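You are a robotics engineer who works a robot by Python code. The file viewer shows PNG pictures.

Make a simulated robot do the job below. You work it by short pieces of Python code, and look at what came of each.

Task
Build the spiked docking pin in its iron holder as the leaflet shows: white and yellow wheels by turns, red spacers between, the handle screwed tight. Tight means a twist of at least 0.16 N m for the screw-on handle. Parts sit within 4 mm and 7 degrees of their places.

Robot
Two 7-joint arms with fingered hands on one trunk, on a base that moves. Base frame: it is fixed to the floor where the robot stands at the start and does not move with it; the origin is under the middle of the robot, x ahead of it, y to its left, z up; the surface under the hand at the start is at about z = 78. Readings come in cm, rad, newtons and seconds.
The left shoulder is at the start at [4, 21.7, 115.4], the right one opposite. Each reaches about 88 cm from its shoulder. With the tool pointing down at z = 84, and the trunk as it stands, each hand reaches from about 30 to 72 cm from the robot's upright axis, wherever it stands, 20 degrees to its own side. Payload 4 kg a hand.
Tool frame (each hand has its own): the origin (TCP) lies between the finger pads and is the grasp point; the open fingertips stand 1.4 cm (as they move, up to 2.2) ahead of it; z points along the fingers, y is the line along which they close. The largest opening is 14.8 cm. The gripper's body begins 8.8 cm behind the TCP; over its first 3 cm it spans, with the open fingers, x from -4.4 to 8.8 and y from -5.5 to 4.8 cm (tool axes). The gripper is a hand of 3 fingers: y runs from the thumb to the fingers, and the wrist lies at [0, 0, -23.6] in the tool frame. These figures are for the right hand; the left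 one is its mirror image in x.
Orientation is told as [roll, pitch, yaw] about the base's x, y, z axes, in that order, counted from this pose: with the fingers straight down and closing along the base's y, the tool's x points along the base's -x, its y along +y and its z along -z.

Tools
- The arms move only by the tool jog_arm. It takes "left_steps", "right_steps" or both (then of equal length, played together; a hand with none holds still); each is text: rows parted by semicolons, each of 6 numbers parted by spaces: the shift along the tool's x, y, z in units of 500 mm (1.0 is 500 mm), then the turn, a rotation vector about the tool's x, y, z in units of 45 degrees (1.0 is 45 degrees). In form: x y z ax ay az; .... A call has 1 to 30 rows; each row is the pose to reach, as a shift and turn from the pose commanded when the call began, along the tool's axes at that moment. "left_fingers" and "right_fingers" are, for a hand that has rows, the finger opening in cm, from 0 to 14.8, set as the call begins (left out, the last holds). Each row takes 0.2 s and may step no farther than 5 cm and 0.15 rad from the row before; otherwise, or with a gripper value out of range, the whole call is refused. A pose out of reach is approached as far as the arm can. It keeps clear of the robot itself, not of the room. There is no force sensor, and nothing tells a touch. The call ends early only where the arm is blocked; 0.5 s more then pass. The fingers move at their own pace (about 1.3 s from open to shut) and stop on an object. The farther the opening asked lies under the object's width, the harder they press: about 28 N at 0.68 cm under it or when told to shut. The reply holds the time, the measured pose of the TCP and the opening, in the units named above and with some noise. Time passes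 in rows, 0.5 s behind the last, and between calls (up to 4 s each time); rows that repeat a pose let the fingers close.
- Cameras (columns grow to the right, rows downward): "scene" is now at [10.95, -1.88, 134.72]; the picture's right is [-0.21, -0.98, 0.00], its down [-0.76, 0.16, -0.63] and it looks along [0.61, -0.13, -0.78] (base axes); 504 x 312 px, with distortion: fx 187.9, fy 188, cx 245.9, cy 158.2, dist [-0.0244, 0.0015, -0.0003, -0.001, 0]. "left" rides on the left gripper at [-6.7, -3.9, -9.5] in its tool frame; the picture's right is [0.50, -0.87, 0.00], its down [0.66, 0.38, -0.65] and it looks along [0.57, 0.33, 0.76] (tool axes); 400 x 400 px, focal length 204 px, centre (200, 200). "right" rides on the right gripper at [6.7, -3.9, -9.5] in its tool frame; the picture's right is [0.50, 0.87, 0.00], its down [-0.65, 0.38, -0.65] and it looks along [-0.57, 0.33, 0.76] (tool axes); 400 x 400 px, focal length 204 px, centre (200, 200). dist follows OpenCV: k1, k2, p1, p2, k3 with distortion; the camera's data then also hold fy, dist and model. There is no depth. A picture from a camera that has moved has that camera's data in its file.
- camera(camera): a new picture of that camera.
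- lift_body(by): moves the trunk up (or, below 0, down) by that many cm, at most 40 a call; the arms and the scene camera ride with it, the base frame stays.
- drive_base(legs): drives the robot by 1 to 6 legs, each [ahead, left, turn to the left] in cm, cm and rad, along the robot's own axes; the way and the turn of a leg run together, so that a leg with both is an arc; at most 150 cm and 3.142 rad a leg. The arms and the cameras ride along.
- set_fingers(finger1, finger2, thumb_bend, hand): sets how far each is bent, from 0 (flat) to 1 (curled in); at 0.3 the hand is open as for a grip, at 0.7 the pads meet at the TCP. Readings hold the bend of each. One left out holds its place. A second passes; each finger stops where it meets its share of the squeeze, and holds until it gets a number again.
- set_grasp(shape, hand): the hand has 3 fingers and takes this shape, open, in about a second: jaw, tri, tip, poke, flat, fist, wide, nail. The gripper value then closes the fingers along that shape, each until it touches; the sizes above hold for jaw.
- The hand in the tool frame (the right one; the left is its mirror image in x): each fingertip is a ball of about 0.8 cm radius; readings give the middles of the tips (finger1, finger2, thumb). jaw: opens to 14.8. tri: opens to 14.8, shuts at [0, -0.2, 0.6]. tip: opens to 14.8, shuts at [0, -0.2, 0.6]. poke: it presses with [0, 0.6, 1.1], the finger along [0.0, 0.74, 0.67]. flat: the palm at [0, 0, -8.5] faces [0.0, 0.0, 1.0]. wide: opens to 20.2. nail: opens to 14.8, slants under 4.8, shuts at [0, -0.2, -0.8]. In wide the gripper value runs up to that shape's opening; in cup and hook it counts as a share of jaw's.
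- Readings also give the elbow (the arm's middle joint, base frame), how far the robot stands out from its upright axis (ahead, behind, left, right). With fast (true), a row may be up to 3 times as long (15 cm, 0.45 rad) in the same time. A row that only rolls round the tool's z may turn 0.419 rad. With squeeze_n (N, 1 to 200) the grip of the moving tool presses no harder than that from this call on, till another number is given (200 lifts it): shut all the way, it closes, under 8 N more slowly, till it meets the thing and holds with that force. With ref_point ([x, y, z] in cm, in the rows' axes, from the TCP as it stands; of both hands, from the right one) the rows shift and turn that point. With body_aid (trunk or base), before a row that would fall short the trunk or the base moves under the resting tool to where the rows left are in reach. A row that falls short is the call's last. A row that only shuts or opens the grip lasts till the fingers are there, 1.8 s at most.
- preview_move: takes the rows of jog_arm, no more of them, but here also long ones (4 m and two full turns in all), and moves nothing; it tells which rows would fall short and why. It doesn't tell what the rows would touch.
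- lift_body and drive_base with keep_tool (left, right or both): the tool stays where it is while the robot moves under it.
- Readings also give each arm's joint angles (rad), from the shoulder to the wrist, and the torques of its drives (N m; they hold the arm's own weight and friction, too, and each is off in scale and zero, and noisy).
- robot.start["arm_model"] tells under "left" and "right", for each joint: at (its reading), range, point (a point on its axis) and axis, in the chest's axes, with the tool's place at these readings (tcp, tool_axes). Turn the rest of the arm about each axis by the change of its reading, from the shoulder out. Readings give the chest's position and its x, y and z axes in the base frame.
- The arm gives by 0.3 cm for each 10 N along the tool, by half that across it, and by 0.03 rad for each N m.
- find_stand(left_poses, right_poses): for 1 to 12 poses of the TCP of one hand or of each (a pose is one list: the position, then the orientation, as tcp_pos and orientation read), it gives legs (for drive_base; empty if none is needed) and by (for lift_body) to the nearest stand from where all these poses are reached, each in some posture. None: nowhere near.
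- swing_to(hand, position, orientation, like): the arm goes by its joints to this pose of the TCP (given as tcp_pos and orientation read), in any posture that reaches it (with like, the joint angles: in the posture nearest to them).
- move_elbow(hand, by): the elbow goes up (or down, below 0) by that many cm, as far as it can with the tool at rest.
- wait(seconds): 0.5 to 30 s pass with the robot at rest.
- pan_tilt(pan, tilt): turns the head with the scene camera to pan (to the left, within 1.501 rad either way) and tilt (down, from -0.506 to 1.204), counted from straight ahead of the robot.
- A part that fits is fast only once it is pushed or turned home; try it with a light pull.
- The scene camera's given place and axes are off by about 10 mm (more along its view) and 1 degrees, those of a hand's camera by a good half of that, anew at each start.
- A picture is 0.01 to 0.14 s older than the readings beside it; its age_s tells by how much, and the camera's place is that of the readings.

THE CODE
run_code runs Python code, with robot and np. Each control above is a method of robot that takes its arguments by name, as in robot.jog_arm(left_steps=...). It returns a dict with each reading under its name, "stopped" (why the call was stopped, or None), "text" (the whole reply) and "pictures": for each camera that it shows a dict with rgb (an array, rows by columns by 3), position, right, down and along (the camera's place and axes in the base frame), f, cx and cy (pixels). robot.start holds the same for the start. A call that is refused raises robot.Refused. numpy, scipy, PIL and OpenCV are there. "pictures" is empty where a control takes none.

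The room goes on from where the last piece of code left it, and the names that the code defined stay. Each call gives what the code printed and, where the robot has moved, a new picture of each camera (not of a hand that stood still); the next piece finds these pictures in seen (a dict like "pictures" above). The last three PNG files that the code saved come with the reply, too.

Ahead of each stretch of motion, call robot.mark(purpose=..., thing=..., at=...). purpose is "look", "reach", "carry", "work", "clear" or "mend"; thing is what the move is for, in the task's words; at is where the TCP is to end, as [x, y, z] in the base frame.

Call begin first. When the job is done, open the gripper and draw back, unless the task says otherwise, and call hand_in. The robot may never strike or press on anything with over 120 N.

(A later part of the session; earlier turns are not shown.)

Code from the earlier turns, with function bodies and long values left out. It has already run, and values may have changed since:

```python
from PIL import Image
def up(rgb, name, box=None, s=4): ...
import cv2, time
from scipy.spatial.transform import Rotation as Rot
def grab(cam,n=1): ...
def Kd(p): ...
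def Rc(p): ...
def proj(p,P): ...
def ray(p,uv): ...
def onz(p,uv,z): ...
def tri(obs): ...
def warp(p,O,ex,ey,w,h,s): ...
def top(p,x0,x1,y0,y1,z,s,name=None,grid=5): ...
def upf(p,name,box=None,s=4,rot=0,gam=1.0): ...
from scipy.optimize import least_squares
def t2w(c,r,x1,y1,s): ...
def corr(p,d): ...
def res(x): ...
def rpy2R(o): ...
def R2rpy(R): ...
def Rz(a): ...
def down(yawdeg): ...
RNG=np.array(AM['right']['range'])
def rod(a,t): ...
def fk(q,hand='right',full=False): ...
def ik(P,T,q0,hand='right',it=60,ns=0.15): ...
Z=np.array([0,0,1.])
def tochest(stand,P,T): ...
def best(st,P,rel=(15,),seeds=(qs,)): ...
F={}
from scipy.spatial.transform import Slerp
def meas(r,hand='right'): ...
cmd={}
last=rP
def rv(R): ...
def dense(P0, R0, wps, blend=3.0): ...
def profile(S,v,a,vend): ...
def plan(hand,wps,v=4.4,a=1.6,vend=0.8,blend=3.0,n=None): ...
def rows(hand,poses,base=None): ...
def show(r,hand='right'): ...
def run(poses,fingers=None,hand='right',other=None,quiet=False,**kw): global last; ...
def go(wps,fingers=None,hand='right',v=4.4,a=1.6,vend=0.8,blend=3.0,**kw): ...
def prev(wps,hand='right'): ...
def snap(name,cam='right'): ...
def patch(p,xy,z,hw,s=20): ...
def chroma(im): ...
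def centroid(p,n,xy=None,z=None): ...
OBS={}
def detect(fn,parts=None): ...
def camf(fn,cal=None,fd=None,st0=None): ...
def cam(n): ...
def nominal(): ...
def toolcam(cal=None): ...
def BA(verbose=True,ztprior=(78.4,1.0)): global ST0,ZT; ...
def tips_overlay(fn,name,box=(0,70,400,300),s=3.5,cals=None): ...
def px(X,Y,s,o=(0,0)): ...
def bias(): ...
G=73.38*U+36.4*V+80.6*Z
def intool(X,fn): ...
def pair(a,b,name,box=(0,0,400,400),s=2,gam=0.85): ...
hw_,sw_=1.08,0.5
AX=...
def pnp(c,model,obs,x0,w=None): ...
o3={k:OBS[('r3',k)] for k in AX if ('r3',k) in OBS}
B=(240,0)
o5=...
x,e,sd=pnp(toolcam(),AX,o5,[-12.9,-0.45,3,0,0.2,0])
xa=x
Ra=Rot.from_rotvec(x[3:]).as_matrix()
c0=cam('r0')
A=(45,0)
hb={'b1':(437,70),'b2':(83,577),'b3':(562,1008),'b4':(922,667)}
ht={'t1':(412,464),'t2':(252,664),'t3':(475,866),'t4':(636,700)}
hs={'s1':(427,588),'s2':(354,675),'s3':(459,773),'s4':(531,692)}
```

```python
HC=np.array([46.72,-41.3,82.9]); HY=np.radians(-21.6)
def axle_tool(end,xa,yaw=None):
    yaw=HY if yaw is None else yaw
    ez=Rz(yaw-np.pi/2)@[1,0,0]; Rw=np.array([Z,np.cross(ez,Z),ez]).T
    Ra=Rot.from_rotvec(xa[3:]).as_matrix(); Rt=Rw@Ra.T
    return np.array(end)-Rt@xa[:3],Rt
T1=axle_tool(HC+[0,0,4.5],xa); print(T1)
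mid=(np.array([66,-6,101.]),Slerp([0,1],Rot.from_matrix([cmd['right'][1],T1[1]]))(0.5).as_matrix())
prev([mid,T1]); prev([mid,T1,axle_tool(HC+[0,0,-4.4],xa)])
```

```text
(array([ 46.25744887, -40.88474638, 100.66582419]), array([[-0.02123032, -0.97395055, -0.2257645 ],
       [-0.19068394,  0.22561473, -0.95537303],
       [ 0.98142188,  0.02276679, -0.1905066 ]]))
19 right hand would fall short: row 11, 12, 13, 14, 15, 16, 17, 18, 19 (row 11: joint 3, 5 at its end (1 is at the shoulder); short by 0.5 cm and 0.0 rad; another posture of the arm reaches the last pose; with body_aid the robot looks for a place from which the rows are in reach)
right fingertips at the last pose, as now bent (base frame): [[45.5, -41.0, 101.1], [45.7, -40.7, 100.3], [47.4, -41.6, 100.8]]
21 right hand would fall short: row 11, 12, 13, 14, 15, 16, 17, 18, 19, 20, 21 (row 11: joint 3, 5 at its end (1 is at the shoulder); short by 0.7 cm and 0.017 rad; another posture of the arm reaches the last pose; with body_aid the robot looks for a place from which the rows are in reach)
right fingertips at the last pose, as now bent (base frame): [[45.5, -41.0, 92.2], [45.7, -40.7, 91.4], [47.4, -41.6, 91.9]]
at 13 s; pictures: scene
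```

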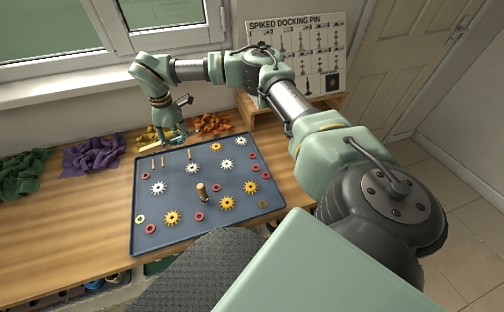

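```python
T1=axle_tool(HC+[0,0,4.5],xa,HY+np.pi/2); print(T1)
mid=(np.array([66,-6,100.]),Slerp([0,1],Rot.from_matrix([cmd['right'][1],T1[1]]))(0.42).as_matrix())
prev([mid,T1]); prev([mid,T1,axle_tool(HC+[0,0,-4.4],xa,HY+np.pi/2)])
def simq(poses,q=None):
    q=np.array(last['right_joint angles']) if q is None else q; C=np.array(last['chest position']); Rch=np.array(last['chest axes']).T; out=[]
    for P,R in poses:
        q,e,m=ik(Rch.T@(P-C),Rch.T@R,q,it=12,ns=0.03); out.append((q,e,C+Rch@fk(q,'right',True)[2][3]))
    return out
ps=plan('right',[mid,T1])
for (P,R),(q,e,el) in zip(ps,simq(ps)):
    print(np.round(P,1),'end',np.round(P+R@xa[:3],1),'wrist',np.round(P-23.6*R[:,2],0),np.round(q,2),round(e,2),np.round(el))
```

```text
(array([ 46.30474638, -41.76255113, 100.66582419]), array([[ 0.19068394, -0.22561473,  0.95537303],
       [-0.02123032, -0.97395055, -0.2257645 ],
       [ 0.98142188,  0.02276679, -0.1905066 ]]))
19 right hand would fall short: row 9, 10, 11, 12, 13, 14, 15, 16, 17, 18, 19 (row 9: joint 3, 4, 5 at its end (1 is at the shoulder); short by 0.7 cm and 0.017 rad; another posture of the arm reaches the last pose; with body_aid the robot looks for a place from which the rows are in reach)
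right fingertips at the last pose, as now bent (base frame): [[46.4, -42.4, 101.1], [46.1, -42.2, 100.3], [47.0, -40.4, 100.8]]
21 right hand would fall short: row 9, 10, 11, 12, 13, 14, 15, 16, 17, 18, 19, 20, 21 (row 9: joint 3, 4, 5 at its end (1 is at the shoulder); short by 0.9 cm and 0.017 rad; another posture of the arm reaches the last pose; with body_aid the robot looks for a place from which the rows are in reach)
right fingertips at the last pose, as now bent (base frame): [[46.4, -42.4, 92.2], [46.1, -42.2, 91.4], [47.0, -40.5, 91.9]]
[77.1 17.1 90.4] end [80.7 29.5 87.4] wrist [ 77.  18. 114.] [ 1.57  0.67 -1.61  1.41 -2.18  1.86  0.65] 0.0 [ 60.  -5. 115.]
[76.  14.9 91.3] end [79.1 27.3 87.8] wrist [ 75.  17. 115.] [ 1.61  0.73 -1.66  1.52 -2.21  1.88  0.64] 0.0 [ 59.  -6. 116.]
[74.3 11.3 92.8] end [76.6 23.6 88.4] wrist [ 72.  15. 116.] [ 1.69  0.81 -1.74  1.68 -2.26  1.91  0.62] 0.0 [ 58.  -9. 118.]
[72.6  7.7 94.3] end [74.1 19.8 89. ] wrist [ 69.  13. 117.] [ 1.78  0.89 -1.82  1.84 -2.33  1.94  0.59] 0.0 [ 56. -12. 120.]
[70.9  4.2 95.8] end [71.7 15.8 89.5] wrist [ 65.  11. 118.] [ 1.88  0.97 -1.91  1.98 -2.41  1.98  0.53] 0.0 [ 54. -15. 121.]
[69.1  0.6 97.3] end [69.3 11.7 90.1] wrist [ 62.   8. 118.] [ 1.98  1.06 -2.    2.12 -2.5   2.03  0.46] 0.0 [ 52. -17. 123.]
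[67.4 -3.  98.8] end [67.1  7.5 90.7] wrist [ 59.   6. 119.] [ 2.1   1.15 -2.11  2.25 -2.62  2.09  0.35] 0.0 [ 49. -20. 123.]
[65.6 -6.7 99.9] end [64.9  3.2 91. ] wrist [ 55.   3. 119.] [ 2.23  1.27 -2.21  2.37 -2.77  2.17  0.2 ] 0.0 [ 45. -23. 122.]
[ 63.6 -10.4 100.1] end [62.5 -1.4 90.4] wrist [ 51.  -0. 118.] [ 2.46  1.43 -2.44  2.49 -2.86  2.23  0.01] 5.01 [ 41. -26. 120.]
[ 61.5 -14.1 100.2] end [60.3 -6.  89.7] wrist [ 48.  -4. 116.] [ 2.2   1.66 -2.07  2.51 -2.86  2.37 -0.36] 15.79 [ 35. -28. 114.]
[ 59.5 -17.8 100.2] end [ 58.1 -10.6  89.1] wrist [ 44.  -7. 115.] [ 1.64  1.85 -1.62  2.51 -2.86  2.02 -0.28] 13.71 [ 28. -30. 115.]
[ 57.4 -21.6 100.3] end [ 56.  -15.4  88.6] wrist [ 41. -11. 113.] [ 1.39  2.07 -1.56  2.51 -2.86  1.61 -0.14] 14.44 [ 20. -30. 118.]
[ 55.4 -25.3 100.4] end [ 54.1 -20.1  88.2] wrist [ 37. -15. 112.] [ 1.61  2.29 -1.75  2.51 -2.86  1.32 -0.32] 12.06 [ 12. -28. 114.]
[ 53.3 -29.  100.4] end [ 52.3 -24.9  87.8] wrist [ 34. -20. 110.] [ 1.84  2.49 -1.81  2.46 -2.86  1.02 -0.67] 2.1 [  6. -24. 108.]
[ 51.3 -32.7 100.5] end [ 50.5 -29.7  87.6] wrist [ 31. -24. 109.] [ 1.8   2.57 -1.81  2.32 -2.71  0.65 -0.8 ] 2.92 [  4. -23. 108.]
[ 49.2 -36.5 100.6] end [ 48.9 -34.5  87.4] wrist [ 28. -29. 107.] [ 1.69  2.57 -1.84  2.15 -2.5   0.24 -0.87] 6.1 [  3. -23. 111.]
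[ 47.6 -39.3 100.6] end [ 47.7 -38.2  87.4] wrist [ 26. -33. 106.] [ 1.57  2.57 -1.9   1.99 -2.33 -0.1  -0.89] 4.54 [  3. -23. 115.]
[ 46.7 -41.1 100.7] end [ 47.  -40.4  87.4] wrist [ 24. -35. 105.] [ 1.49  2.57 -1.95  1.88 -2.25 -0.32 -0.86] 1.93 [  3. -23. 117.]
[ 46.3 -41.8 100.7] end [ 46.7 -41.3  87.4] wrist [ 24. -36. 105.] [ 1.46  2.57 -1.97  1.84 -2.2  -0.4  -0.86] 0.56 [  3. -23. 118.]
at 13 s; pictures: scene
```

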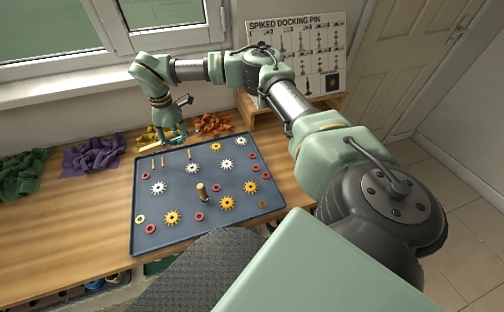

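```python
C=np.array(last['chest position']); Rch=np.array(last['chest axes']).T
def allik(P,R,n=40,seed=0):
    rg=np.random.default_rng(seed); out=[]
    for i in range(n):
        q,e,m=ik(Rch.T@(P-C),Rch.T@R,rg.uniform(RNG[:,0],RNG[:,1]),it=60)
        if e<0.05 and all(np.abs(q-o[0]).max()>0.4 for o in out): out.append((q,m.min(),C+Rch@fk(q,'right',True)[2][3]))
    return out
for dy in (0,np.pi/2):
    for h in (4.5,-4.4):
        print(dy,h)
        for q,m,el in allik(*axle_tool(HC+[0,0,h],xa,HY+dy)): print('  ',np.round(q,2),round(m,2),np.round(el))
print('down')
for q,m,el in allik(np.array([46.7,-41.3,101]),down(-30)): print('  ',np.round(q,2),round(m,2),np.round(el))
```

```text
0 4.5
   [-0.67  2.33 -0.74  2.1  -2.57  1.62  1.02] 0.23 [ 48. -16. 133.]
   [ 1.88  0.38  2.15  2.1  -2.25  0.72  1.79] 0.41 [ 60.   0. 124.]
   [ 0.73  0.17  1.32  2.1   1.75  1.01 -1.69] 0.42 [51.  5. 90.]
   [ 0.17  0.42  0.95  2.1   1.55  1.86 -1.62] 0.42 [37. -8. 84.]
   [ 2.84  2.37 -2.4   2.1   0.55 -2.78 -2.5 ] 0.08 [ 27. -21.  91.]
   [ 2.94  2.44 -2.37  2.1   1.35  2.55 -1.71] 0.03 [ 29. -19.  89.]
   [ 0.41  0.29  1.1   2.1  -0.65 -1.48  2.37] 0.41 [43. -2. 85.]
   [ 1.51  0.2   1.9   2.1   0.47 -0.29 -0.19] 0.41 [ 61.   7. 112.]
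   [ 0.86  0.14  1.41  2.1  -0.88 -0.85  1.85] 0.41 [53.  6. 92.]
   [ 1.39  0.16  1.81  2.1  -0.14 -0.27  0.48] 0.41 [ 61.   8. 108.]
   [ 1.19  0.13  1.67  2.1  -0.74 -0.43  1.28] 0.41 [ 59.   8. 102.]
   [ 0.4   1.87 -1.09  2.1   2.64  2.74 -0.22] 0.12 [ 33. -28. 124.]
0 -4.4
   [-1.    2.19 -0.49  1.97 -2.61  1.69  1.11] 0.15 [ 51. -18. 124.]
   [ 1.54  0.34  2.25  1.96 -2.11  0.58  1.99] 0.32 [ 61.   2. 113.]
   [ 0.53  0.08  1.36  1.96  1.69  0.97 -1.32] 0.48 [45.  6. 85.]
   [ 2.75  2.42 -2.55  1.97  0.44 -2.61 -2.32] 0.02 [ 24. -20.  90.]
   [ 0.34  0.14  1.18  1.96 -0.8  -1.26  2.55] 0.45 [39.  2. 82.]
   [ 2.82  2.51 -2.5   1.96  1.48  2.43 -1.3 ] 0.06 [ 25. -17.  88.]
   [-0.54  1.82 -0.51  1.96  1.64 -2.31 -0.99] 0.55 [ 41. -26. 121.]
   [ 0.04  0.31  0.93  1.96  1.58  1.73 -1.27] 0.55 [32. -5. 82.]
   [ 1.29  0.18  2.04  1.96  0.81 -0.22 -0.34] 0.53 [ 60.   7. 104.]
   [ 0.84  0.06  1.63  1.96 -1.03 -0.53  1.96] 0.46 [52.  9. 91.]
   [ 1.21  0.14  1.96  1.96  0.17 -0.16  0.33] 0.55 [ 59.   8. 102.]
   [ 1.15  0.12  1.91  1.96 -0.32 -0.17  0.86] 0.53 [ 58.   9. 100.]
   [ 0.24  1.68 -1.1   1.97  2.68  2.63  0.02] 0.19 [ 36. -28. 117.]
1.5707963267948966 4.5
   [-0.72  0.43  1.66  1.84 -1.84  1.13 -2.53] 0.43 [  9. -17.  92.]
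   [ 0.9   2.34 -2.13  1.84 -1.33 -1.09 -1.06] 0.22 [ 14. -26. 129.]
   [-0.65  0.44  1.71  1.84  1.9  -1.24  1.26] 0.51 [ 11. -16.  90.]
   [ 1.33  2.53 -2.02  1.84  0.96  0.54  1.84] 0.04 [  5. -24. 121.]
   [2.69 1.17 1.33 1.84 1.12 2.45 1.05] 0.27 [ 39. -26. 126.]
   [-0.36  0.49  1.86  1.84  1.89 -1.67  1.39] 0.67 [ 19. -16.  87.]
   [ 0.98  2.38 -2.12  1.84  1.2   0.99  1.53] 0.19 [ 12. -25. 128.]
   [-0.38  1.98 -1.84  1.84 -0.19 -2.4  -0.26] 0.47 [ 38. -26. 127.]
   [ 2.66  1.18  1.35  1.84 -0.08 -2.49 -0.16] 0.31 [ 39. -26. 126.]
1.5707963267948966 -4.4
   [-0.67  0.34  1.51  1.71 -1.7   1.01 -2.78] 0.22 [  9. -14.  89.]
   [ 1.29  2.29 -2.37  1.71 -1.47 -0.98 -1.18] 0.2 [ 12. -27. 120.]
   [-0.59  0.34  1.58  1.71  1.95 -1.13  0.95] 0.56 [ 11. -13.  88.]
   [ 1.65  2.52 -2.2   1.71  0.73  0.5   1.89] 0.04 [  4. -24. 112.]
   [2.69 1.37 1.47 1.71 1.24 2.32 1.02] 0.28 [ 37. -28. 120.]
   [-0.27  0.38  1.82  1.71  1.87 -1.62  1.1 ] 0.75 [ 20. -12.  84.]
   [-0.39  1.77 -1.73  1.71 -0.22 -2.3  -0.44] 0.57 [ 36. -28. 120.]
   [ 2.45  1.37  1.65  1.71 -0.08 -2.42 -0.31] 0.44 [ 38. -28. 119.]
   [ 1.36  2.33 -2.35  1.71  1.11  0.89  1.48] 0.22 [ 10. -27. 119.]
down
   [ 2.21  0.76  1.48  1.4  -1.63 -1.56 -2.42] 0.59 [ 51. -14. 130.]
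   [-0.54  2.38 -1.51  1.4  -2.22 -1.22 -2.26] 0.18 [ 45. -16. 136.]
   [ 0.36  2.24 -1.22  1.4  -1.08  1.29  1.09] 0.32 [ 27. -24. 135.]
   [ 0.76  2.15 -1.17  1.4  -1.58  1.62  1.18] 0.41 [ 23. -27. 129.]
   [ 1.31  2.04 -1.2   1.4  -2.21  2.13  1.03] 0.53 [ 22. -30. 120.]
   [ 1.14  2.07 -1.18  1.4   2.41 -1.97 -0.75] 0.45 [ 22. -29. 123.]
   [ 1.95  0.79  1.38  1.4   0.71  1.86 -0.42] 1.01 [ 54. -14. 125.]
   [ 1.69  0.83  1.3   1.4  -0.85 -2.2  -2.23] 0.66 [ 54. -15. 119.]
at 13 s; pictures: none, as the robot has not moved
```

```python
def sl(R0,R1,t): return Slerp([0,1],Rot.from_matrix([R0,R1]))(t).as_matrix()
def pv(wps,hand='right'):
    ps=plan(hand,wps); k=int(np.ceil(len(ps)/30)); ps=ps[::-1][::k][::-1]
    return len(ps),robot.preview_move(**{hand+'_steps':rows(hand,ps)})['text'].split('\n')[0][-230:]
R0_=cmd['right'][1]
for dy in (np.pi/2,0):
  T1=axle_tool(HC+[0,0,4.5],xa,HY+dy); T2=axle_tool(HC+[0,0,-4.4],xa,HY+dy)
  for m,f,yw in [([64,-22,97],0.1,76),([64,-22,97],0.3,76),([62,-28,99],0.2,110),([58,-34,99],0.1,130),([58,-34,99],0.1,40),([66,-20,101],0.6,76),([66,-20,101],0.9,76)]:
    w=[(np.array(m,float),sl(down(yw),T1[1],f)),T1,T2]
    print(dy,m,f,yw,pv(w))
```

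```text
1.5707963267948966 [64, -22, 97] 0.1 76 (28, '24, 25, 26, 27, 28 (row 22: joint 2, 5 at its end (1 is at the shoulder); short by 0.4 cm and 0.017 rad; another posture of the arm reaches the last pose; with body_aid the robot looks for a place from which the rows are in reach)')
1.5707963267948966 [64, -22, 97] 0.3 76 (25, '21, 22, 23, 24, 25 (row 20: joint 2, 5 at its end (1 is at the shoulder); short by 2.4 cm and 0.122 rad; another posture of the arm reaches the last pose; with body_aid the robot looks for a place from which the rows are in reach)')
1.5707963267948966 [62, -28, 99] 0.2 110 (26, '22, 23, 24, 25, 26 (row 21: joint 2, 5 at its end (1 is at the shoulder); short by 0.7 cm and 0.035 rad; another posture of the arm reaches the last pose; with body_aid the robot looks for a place from which the rows are in reach)')
1.5707963267948966 [58, -34, 99] 0.1 130 (28, 'every row is in reach')
1.5707963267948966 [58, -34, 99] 0.1 40 (17, 'row 14, 15, 16, 17 (row 14: joint 2, 5 at its end (1 is at the shoulder); short by 1.3 cm and 0.192 rad; another posture of the arm reaches the last pose; with body_aid the robot looks for a place from which the rows are in reach)')
1.5707963267948966 [66, -20, 101] 0.6 76 (21, ' 17, 18, 19, 20, 21 (row 9: joint 3, 5 at its end (1 is at the shoulder); short by 0.7 cm and 0.017 rad; another posture of the arm reaches the last pose; with body_aid the robot looks for a place from which the rows are in reach)')
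1.5707963267948966 [66, -20, 101] 0.9 76 (25, '21, 22, 23, 24, 25 (row 10: joint 3, 5 at its end (1 is at the shoulder); short by 2.1 cm and 0.087 rad; another posture of the arm reaches the last pose; with body_aid the robot looks for a place from which the rows are in reach)')
0 [64, -22, 97] 0.1 76 (24, 'every row is in reach')
0 [64, -22, 97] 0.3 76 (22, '18, 19, 20, 21, 22 (row 13: joint 3, 5 at its end (1 is at the shoulder); short by 3.1 cm and 0.105 rad; another posture of the arm reaches the last pose; with body_aid the robot looks for a place from which the rows are in reach)')
0 [62, -28, 99] 0.2 110 (25, 'every row is in reach')
0 [58, -34, 99] 0.1 130 (29, 'every row is in reach')
0 [58, -34, 99] 0.1 40 (28, 'every row is in reach')
0 [66, -20, 101] 0.6 76 (21, ' 17, 18, 19, 20, 21 (row 12: joint 3, 5 at its end (1 is at the shoulder); short by 3.3 cm and 0.07 rad; another posture of the arm reaches the last pose; with body_aid the robot looks for a place from which the rows are in reach)')
0 [66, -20, 101] 0.9 76 (21, '17, 18, 19, 20, 21 (row 10: joint 3, 5 at its end (1 is at the shoulder); short by 0.6 cm and 0.017 rad; another posture of the arm reaches the last pose; with body_aid the robot looks for a place from which the rows are in reach)')
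at 13 s; pictures: scene
```

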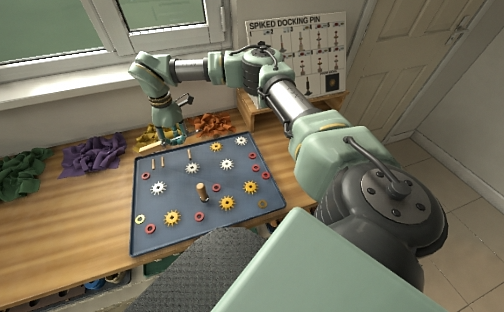

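```python
T1=axle_tool(HC+[0,0,4.5],xa,HY); T2=axle_tool(HC+[0,0,-4.4],xa,HY)
for m,f,yw in [([62,-24,97],0.1,76),([60,-28,98],0.15,70),([60,-28,98],0.25,70),([58,-32,99],0.3,65)]:
    w=[(np.array(m,float),sl(down(yw),T1[1],f)),T1,T2]
    print(m,f,yw,pv(w))
w=[(np.array([60,-28,98.]),sl(down(70),T1[1],0.15)),T1,T2]
ps=plan('right',w)
for (P,R),(q,e,el) in zip(ps,simq(ps)):
    print(np.round(P,1),'end',np.round(P+R@xa[:3],1),'wrist',np.round(P-23.6*R[:,2],0),np.round(q,2),round(e,2),np.round(el))
print(tri([(cam('s0'),px(48,775,8,(235,0))),(cam('r0'),px(590,895,3))]))
```

```text
[62, -24, 97] 0.1 76 (25, 'every row is in reach')
[60, -28, 98] 0.15 70 (25, 'every row is in reach')
[60, -28, 98] 0.25 70 (24, 'every row is in reach')
[58, -32, 99] 0.3 65 (25, 'every row is in reach')
[77.1 17.  90.2] end [81.  29.3 87.3] wrist [ 77.  17. 114.] [ 1.55  0.68 -1.6   1.4  -2.17  1.86  0.65] 0.0 [ 60.  -5. 115.]
[76.2 14.5 90.6] end [80.1 26.8 87.6] wrist [ 76.  15. 114.] [ 1.58  0.74 -1.62  1.47 -2.16  1.86  0.66] 0.0 [ 59.  -7. 116.]
[74.7 10.6 91.3] end [78.7 22.8 88. ] wrist [ 75.  11. 115.] [ 1.61  0.84 -1.65  1.56 -2.16  1.88  0.65] 0.0 [ 57. -10. 116.]
[73.2  6.6 92. ] end [77.3 18.7 88.5] wrist [ 73.   8. 116.] [ 1.64  0.94 -1.68  1.64 -2.16  1.9   0.63] 0.0 [ 55. -14. 117.]
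[71.6  2.6 92.7] end [75.8 14.6 89. ] wrist [ 72.   4. 116.] [ 1.69  1.04 -1.72  1.71 -2.17  1.93  0.59] 0.0 [ 53. -16. 118.]
[70.1 -1.4 93.4] end [74.4 10.5 89.4] wrist [ 71.   1. 117.] [ 1.73  1.14 -1.75  1.75 -2.18  1.96  0.53] 0.0 [ 51. -19. 118.]
[68.6 -5.4 94.1] end [73.   6.4 89.9] wrist [ 69.  -3. 118.] [ 1.79  1.23 -1.79  1.79 -2.21  2.    0.45] 0.0 [ 48. -21. 118.]
[67.1 -9.4 94.8] end [71.5  2.3 90.4] wrist [ 68.  -7. 118.] [ 1.84  1.32 -1.82  1.81 -2.26  2.06  0.35] 0.0 [ 46. -24. 118.]
[ 65.6 -13.4  95.5] end [70.1 -1.8 90.8] wrist [ 66. -10. 119.] [ 1.9   1.41 -1.85  1.81 -2.33  2.13  0.23] 0.0 [ 43. -25. 118.]
[ 64.  -17.4  96.2] end [68.6 -5.9 91.3] wrist [ 65. -14. 119.] [ 1.95  1.49 -1.86  1.8  -2.42  2.22  0.09] 0.0 [ 40. -27. 117.]
[ 62.5 -21.4  96.8] end [ 67.2 -10.   91.8] wrist [ 64. -17. 120.] [ 1.98  1.57 -1.84  1.77 -2.52  2.32 -0.07] 0.0 [ 38. -28. 116.]
[ 61.  -25.4  97.5] end [ 65.7 -14.1  92.3] wrist [ 62. -21. 121.] [ 1.98  1.63 -1.78  1.73 -2.64  2.41 -0.25] 0.0 [ 36. -28. 115.]
[ 59.5 -28.5  98.1] end [ 64.1 -17.6  92.1] wrist [ 61. -23. 121.] [ 1.91  1.67 -1.7   1.72 -2.78  2.5  -0.39] 0.0 [ 35. -29. 115.]
[ 57.9 -30.   98.4] end [ 62.1 -19.9  90.9] wrist [ 60. -21. 120.] [ 1.64  1.69 -1.47  1.79 -2.86  2.57 -0.42] 2.17 [ 34. -29. 116.]
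[ 56.3 -31.5  98.7] end [ 60.1 -22.4  89.8] wrist [ 60. -20. 119.] [ 1.18  1.72 -1.12  1.85 -2.86  2.52 -0.36] 2.92 [ 33. -29. 118.]
[ 54.7 -32.9  99. ] end [ 58.1 -25.   88.9] wrist [ 59. -19. 118.] [ 0.8   1.78 -0.88  1.92 -2.86  2.43 -0.22] 1.08 [ 33. -29. 121.]
[ 53.1 -34.4  99.3] end [ 56.  -27.9  88.1] wrist [ 58. -18. 116.] [ 0.55  1.85 -0.78  1.98 -2.86  2.34 -0.09] 0.19 [ 33. -28. 123.]
[ 51.6 -35.9  99.6] end [ 53.9 -30.8  87.6] wrist [ 56. -18. 114.] [ 0.34  1.91 -0.74  2.02 -2.86  2.26  0.05] 0.02 [ 33. -28. 126.]
[ 50.  -37.4  99.9] end [ 51.7 -33.9  87.3] wrist [ 55. -17. 111.] [ 0.14  1.98 -0.73  2.06 -2.86  2.18  0.21] 0.03 [ 35. -26. 128.]
[ 48.4 -38.9 100.2] end [ 49.6 -37.   87.2] wrist [ 54. -18. 109.] [-0.07  2.05 -0.73  2.09 -2.86  2.11  0.39] 0.08 [ 37. -25. 130.]
[ 46.8 -40.3 100.5] end [ 47.5 -40.1  87.2] wrist [ 52. -18. 106.] [-0.29  2.11 -0.73  2.1  -2.86  2.05  0.58] 0.13 [ 41. -23. 131.]
[ 46.3 -40.9  97.9] end [ 46.7 -41.3  84.6] wrist [ 52. -18. 102.] [-0.49  2.09 -0.67  2.07 -2.86  2.02  0.71] 0.04 [ 43. -22. 129.]
[ 46.3 -40.9  94.6] end [ 46.7 -41.3  81.3] wrist [ 52. -18.  99.] [-0.67  2.05 -0.56  2.02 -2.86  2.    0.78] 0.0 [ 45. -22. 126.]
[ 46.3 -40.9  92.6] end [ 46.7 -41.3  79.3] wrist [ 52. -18.  97.] [-0.79  2.03 -0.48  1.98 -2.85  1.98  0.82] 0.0 [ 46. -22. 124.]
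[ 46.3 -40.9  91.8] end [ 46.7 -41.3  78.5] wrist [ 52. -18.  96.] [-0.84  2.03 -0.45  1.97 -2.83  1.95  0.86] 0.0 [ 47. -22. 124.]
(array([ 76.60572343, -12.1066917 ,  90.02674844]), [array([-0. ,  0.5]), array([-0.4,  0.9])])
at 13 s; pictures: scene
```

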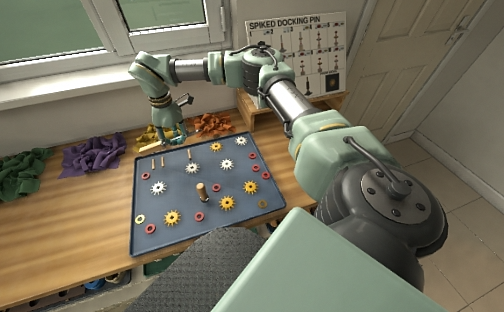

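```python
w=[(np.array([60,-28,98.5]),sl(down(70),T1[1],0.15)),T1]
print(pv(w))
robot.mark(purpose='carry',thing='axle',at=list(map(float,T1[0])))
go(w,v=4.0,a=1.2,vend=0.6,blend=6); print(last['right_fingertips'],last['right_elbow'])
snap('r6'); upf(F['r6'],'a.png',None,3,gam=0.8)
```

```text
(23, 'every row is in reach')
t19.8 right [ 46.06 -40.7  100.86] [ 6.6 78.9 83.5] w 1.4 err [-0.2   0.18  0.19] [ 0.04 -0.05  0.05] q [-0.335, 2.136, -0.756, 2.122, -2.876, 2.044, 0.639] tq [8.44, 13.76, 2.61, -2.35, -0.24, 0.46, 0.36] cz 115.33 
[[0.33, 0.54, 0.31], [-0.58, 0.5, 0.14], [-0.02, -1.39, 0.52]] [41.22, -22.05, 131.49]
at 20 s; pictures: scene, right, a.png
```

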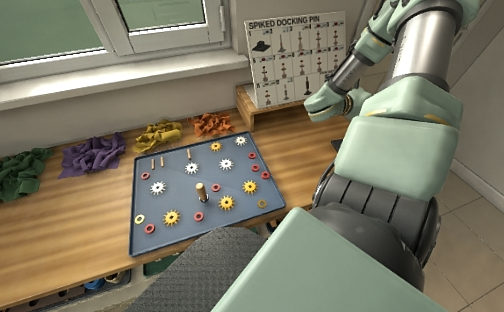

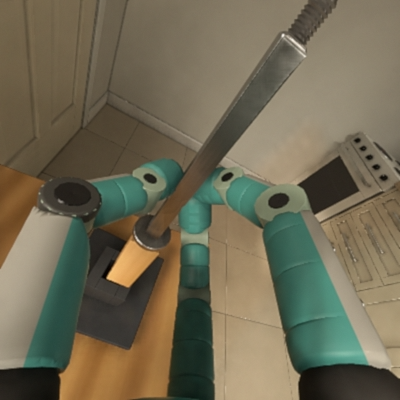

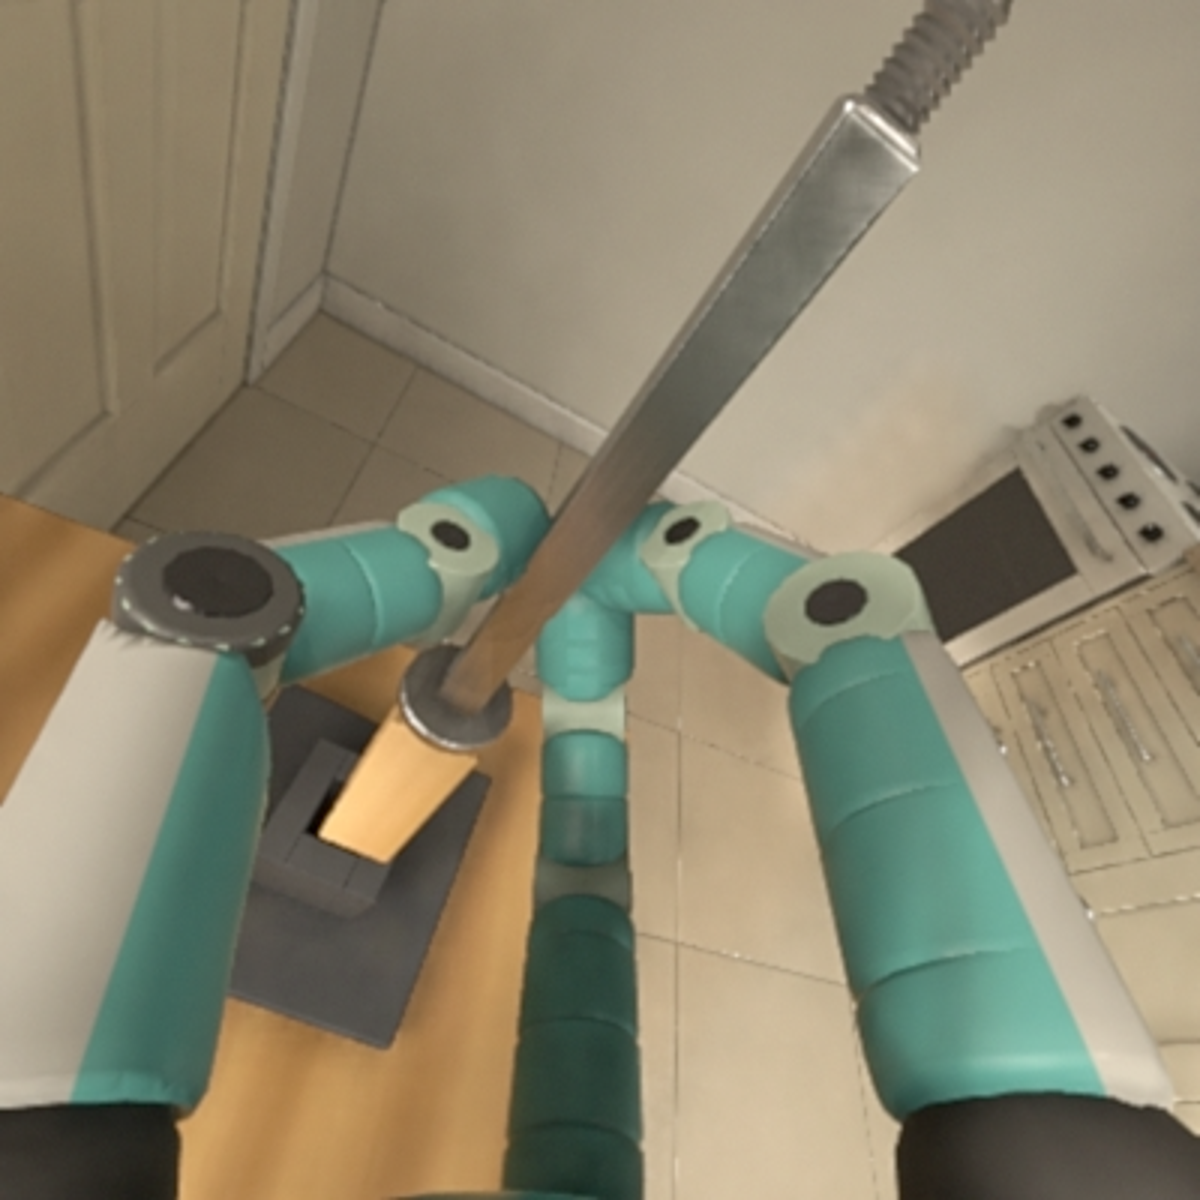

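```python
def wire(c,model,edges,a,box,s,col):
    for i,j in edges:
        p=(proj(c,np.array([model[i],model[j]],float))+0.5-box[:2])*s
        cv2.line(a,tuple(np.int32(p[0]*16)),tuple(np.int32(p[1]*16)),col,1,cv2.LINE_AA,4)
def sq(c,h,z,yaw): return [np.array([c[0],c[1],z])+Rz(yaw)@[sx*h,sy*h,0] for sx,sy in((1,1),(1,-1),(-1,-1),(-1,1))]
E4=[(0,1),(1,2),(2,3),(3,0)]
box=(70,210,180,355); s=8
a=np.array(upf(F['r6'],'a.png',box,s,gam=0.55)); b=a.copy(); c6=cam('r6')
for h,z in((5.9,78.5),(2.5,82.9),(1.15,82.9)): wire(c6,sq(HC,h,z,HY),E4,b,box,s,(0,255,0))
Image.fromarray(b).save('b.png')
upf(F['r6'],'c.png',(240,0,360,110),9,gam=0.7)
```

```text
at 20 s; pictures: a.png, b.png, c.png
```

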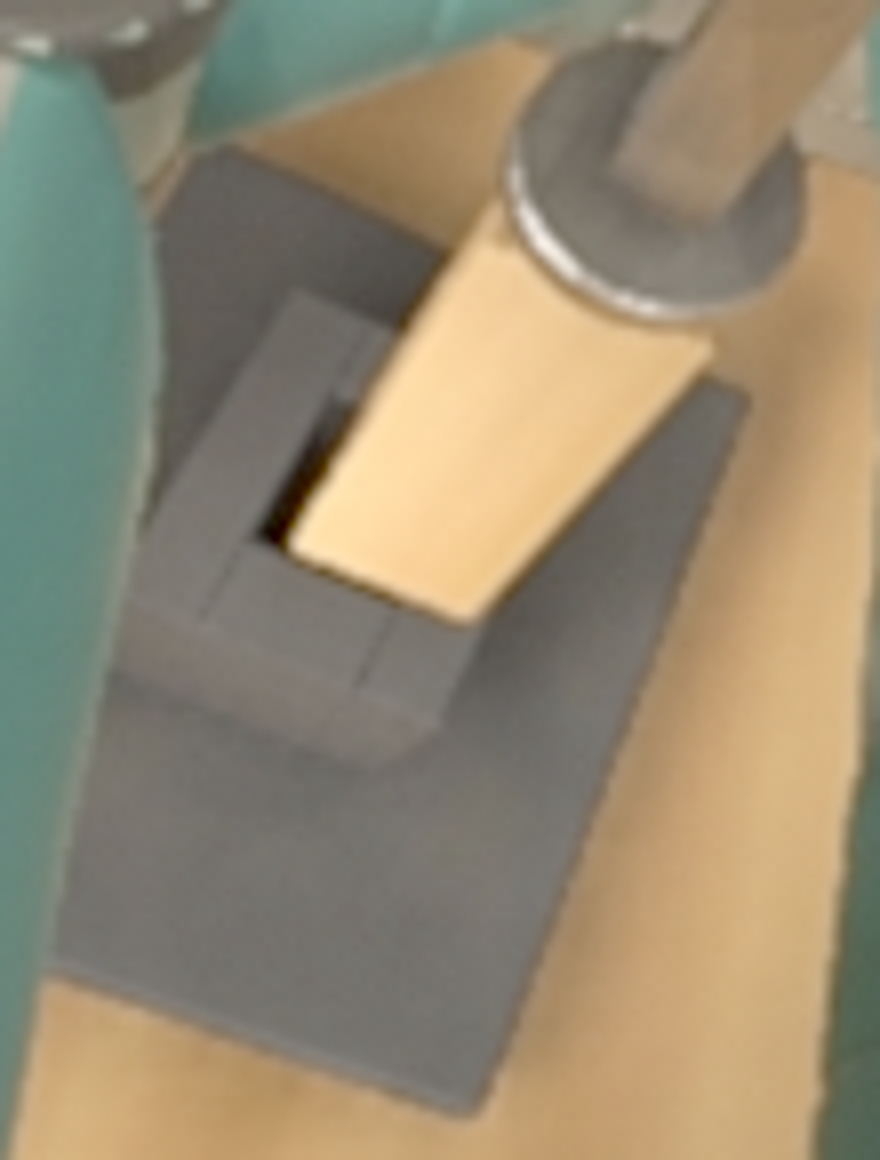

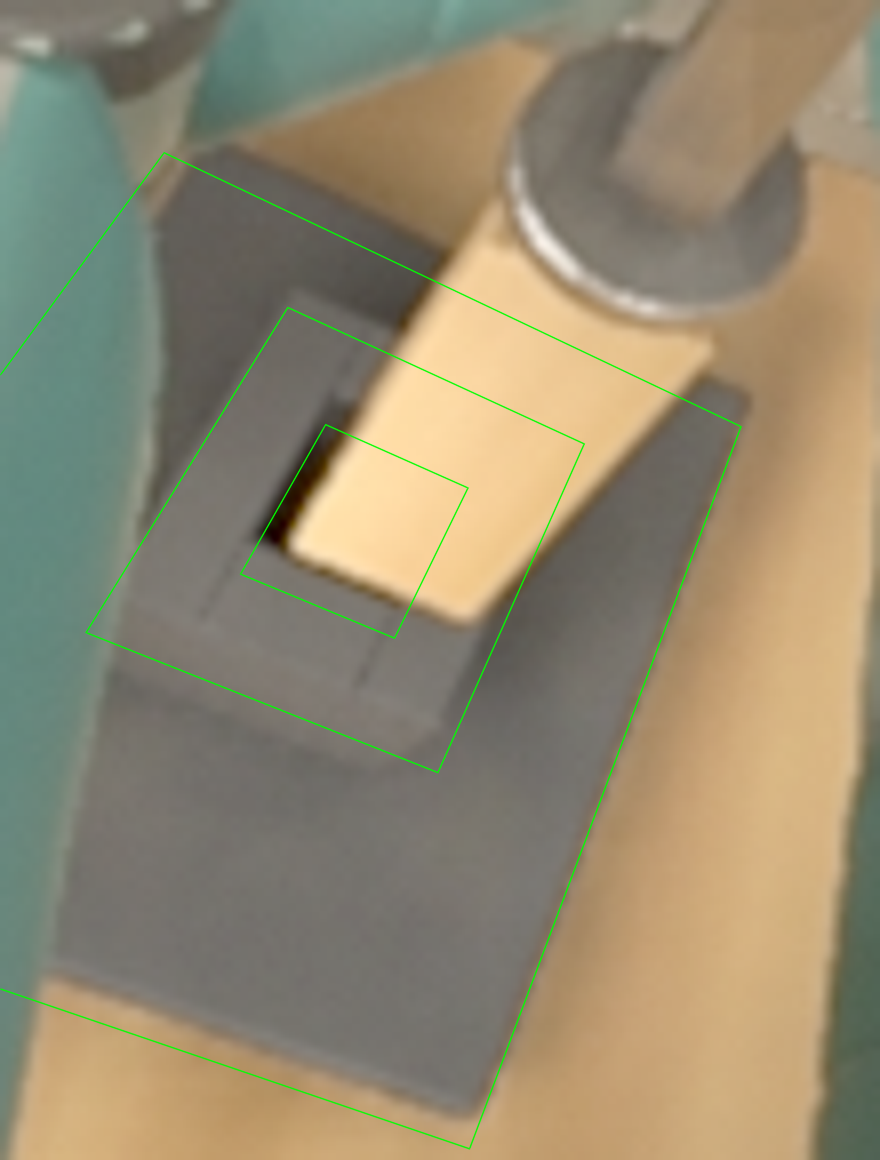

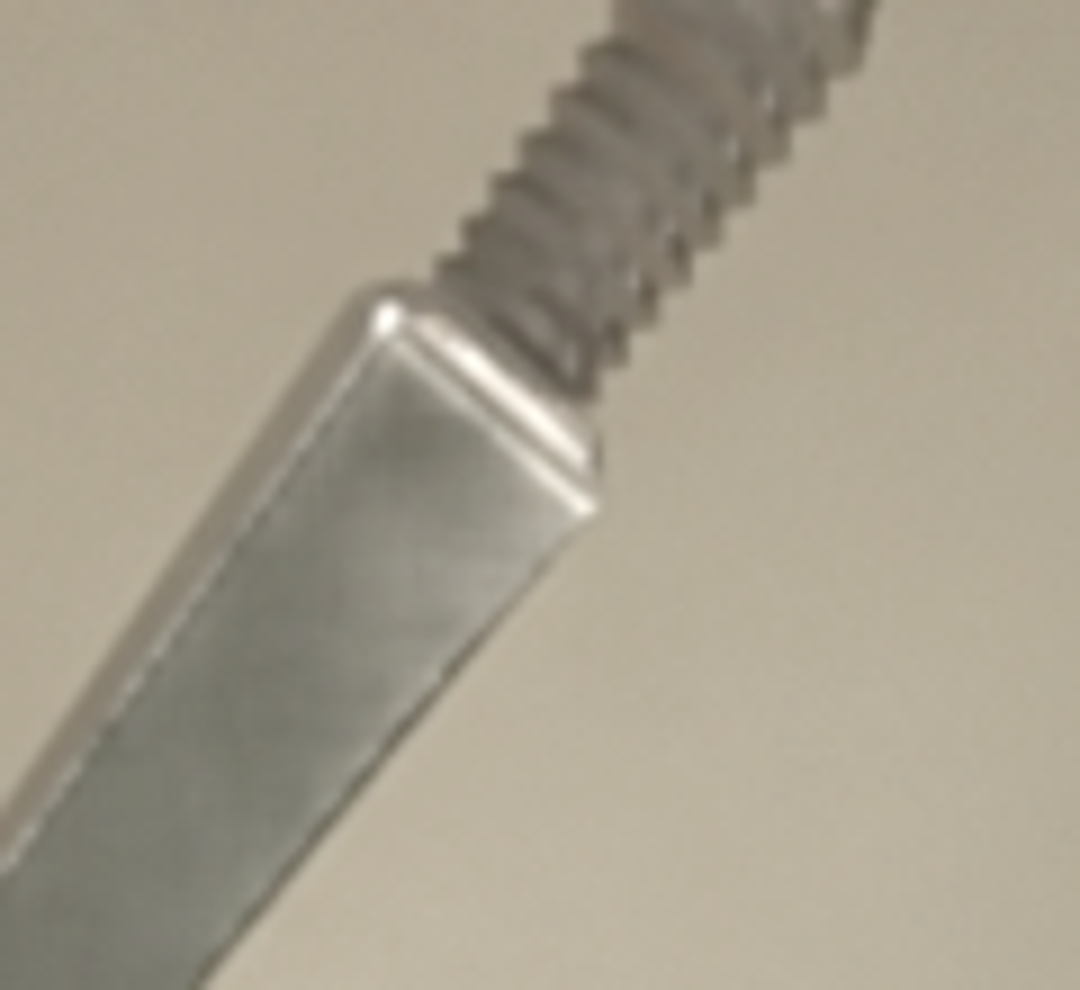

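```python
A=(70,210);B=(240,0)
o6={'hE_far':px(286,549,8,A),'hE_near':px(469,626,8,A),'hN_far':px(478,248,8,A),'hN_near':px(716,348,8,A),'sE_far':px(388,318,9,B),'sE_near':px(600,510,9,B)}
x,e,sd=pnp(toolcam(),AX,o6,xa); print(np.round(x[:3],2),np.round(np.degrees(x[3:]),1),e.tolist()); xa6=x
SG={'1':(-1,-1),'2':(1,-1),'3':(1,1),'4':(-1,1)}
def hpt(k,x):
    h,z={'b':(x[5],x[3]),'t':(x[6],x[4]),'s':(x[7],x[4]),'m':(x[7],x[4])}[k[0]]; sx,sy=SG[k[1]]
    v=[sx*h,sy*h,0] if k[0]!='m' else [sx*h,sy*x[6],0]
    return np.array([x[0],x[1],z])+Rz(x[2])@v
HO={'r0':{k:px(*v,7,(45,0)) for k,v in {**hb,**ht,**hs,'m1':(370,523),'m2':(292,620),'m3':(512,828),'m4':(590,748)}.items()},
    'r6':{k:px(*v,8,A) for k,v in {'b2':(218,143),'b1':(750,398),'b4':(476,1108),'t2':(298,290),'t4':(441,724),'m3':(200,620),'m4':(355,690),'s3':(252,538)}.items()}}
for k in ('m1','m2','m3','m4'): HO['r0'].pop(k)
def fith(x):
    r=[]
    for f,o in HO.items():
        for k,uv in o.items(): r.append((proj(cam(f),hpt(k,x)+(x[8:11] if f=='r0' else 0))-uv)/0.4)
    r.append(x[8:11]/0.3); return np.concatenate(r)
s=least_squares(fith,[46.7,-41.3,HY,78.5,82.9,5.9,2.4,1.15,0,0,0]); xh=s.x; print(np.round(xh,3),np.degrees(xh[2]),np.round(s.fun*0.4,1))
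P,R=meas(F['r6']['read']); print('foot',P+R@xa6[:3],'axis',R@Rot.from_rotvec(xa6[3:]).as_matrix())
```

```text
[-13.1   -0.84   1.84] [-6.7  6.7  1.6] [[0.3, 0.6], [-0.7, -0.7], [0.8, -0.0], [-0.5, 0.1], [-0.2, -0.1], [0.2, 0.0]]
[ 4.6600e+01 -4.1730e+01 -3.8700e-01  7.8837e+01  8.2893e+01  5.7820e+00
  2.3480e+00  1.1070e+00 -4.0000e-03  5.6700e-01  2.2500e-01] -22.16393049184391 [ 0.7  0.8 -0.1 -0.3 -0.2  0.4 -0.   1.8 -0.3 -0.4 -0.2 -1.  -0.2  0.1
 -0.3  0.6  0.2 -0.9 -0.1 -0.7 -0.1 -0.1  0.4 -0.  -4.1 -1.5 -0.4  1.
  0.1 -0.7  1.   0.4  0.1 -0.   1.   0.7  0.6 -0.1  0.8  0.2 -0.   0.8
  0.3]
foot [ 46.74901124 -40.13792944  87.63339668] axis [[-0.0153745  -0.94072904 -0.3388104 ]
 [-0.07334846  0.33899861 -0.93792321]
 [ 0.99718786  0.01043112 -0.07421296]]
at 20 s; pictures: none, as the robot has not moved
```

```python
HO['r6'].pop('b2')
s=least_squares(fith,xh); xh=s.x; print(np.round(xh,3),np.degrees(xh[2]),np.round(s.fun*0.4,1))
HC=np.array([xh[0],xh[1],xh[4]]); HY=xh[2]
T=axle_tool(HC+[0,0,0.8],xa6,HY); b=bias(); print(T[0],b,pv([T]))
robot.mark(purpose='carry',thing='axle',at=list(map(float,T[0])))
go([(T[0]+b,T[1])],v=1.5,a=0.7,vend=0.4)
snap('r7')
box=(70,210,180,355); s_=8
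a=np.array(upf(F['r7'],'a.png',box,s_,gam=0.55)); b=a.copy(); c=cam('r7')
for h,z in((xh[5],xh[3]),(xh[6],xh[4]),(xh[7],xh[4])): wire(c,sq(HC,h,z,HY),E4,b,box,s_,(0,255,0))
Image.fromarray(b).save('b.png')
upf(F['r7'],'c.png',(240,0,360,110),9,gam=0.7)
```

```text
[ 4.6737e+01 -4.1688e+01 -3.7600e-01  7.9003e+01  8.3208e+01  5.8490e+00
  2.3470e+00  1.0970e+00 -6.2000e-02  4.8300e-01 -2.5300e-01] -21.530979938889722 [ 0.1  0.3  0.2  0.3  0.5  0.4  0.3  1.  -0.7 -0.1 -0.  -0.5 -0.   0.1
 -0.6  0.3  0.1 -0.6  0.1 -0.5 -0.  -0.2  0.2 -0.1 -0.5  0.1  0.3  0.2
 -0.1 -0.2 -0.2 -0.3  0.2  0.7  0.  -0.3  0.1 -0.1 -0.1  0.6 -0.3]
[ 46.26434789 -41.26433038  97.24945205] [ 0.19744887 -0.18474638 -0.19417581] (3, 'every row is in reach')
t21.2 right [ 46.41 -41.49  97.47] [11.3 83.  86.4] w 1.4 err [-0.05 -0.04  0.41] [ 0.21  0.15 -0.04] q [-0.665, 2.11, -0.593, 2.014, -2.81, 2.011, 0.778] tq [10.32, 11.22, 1.72, -2.99, 0.05, 0.42, 0.25] cz 115.27
at 21 s; pictures: scene, right, a.png, b.png, c.png
```

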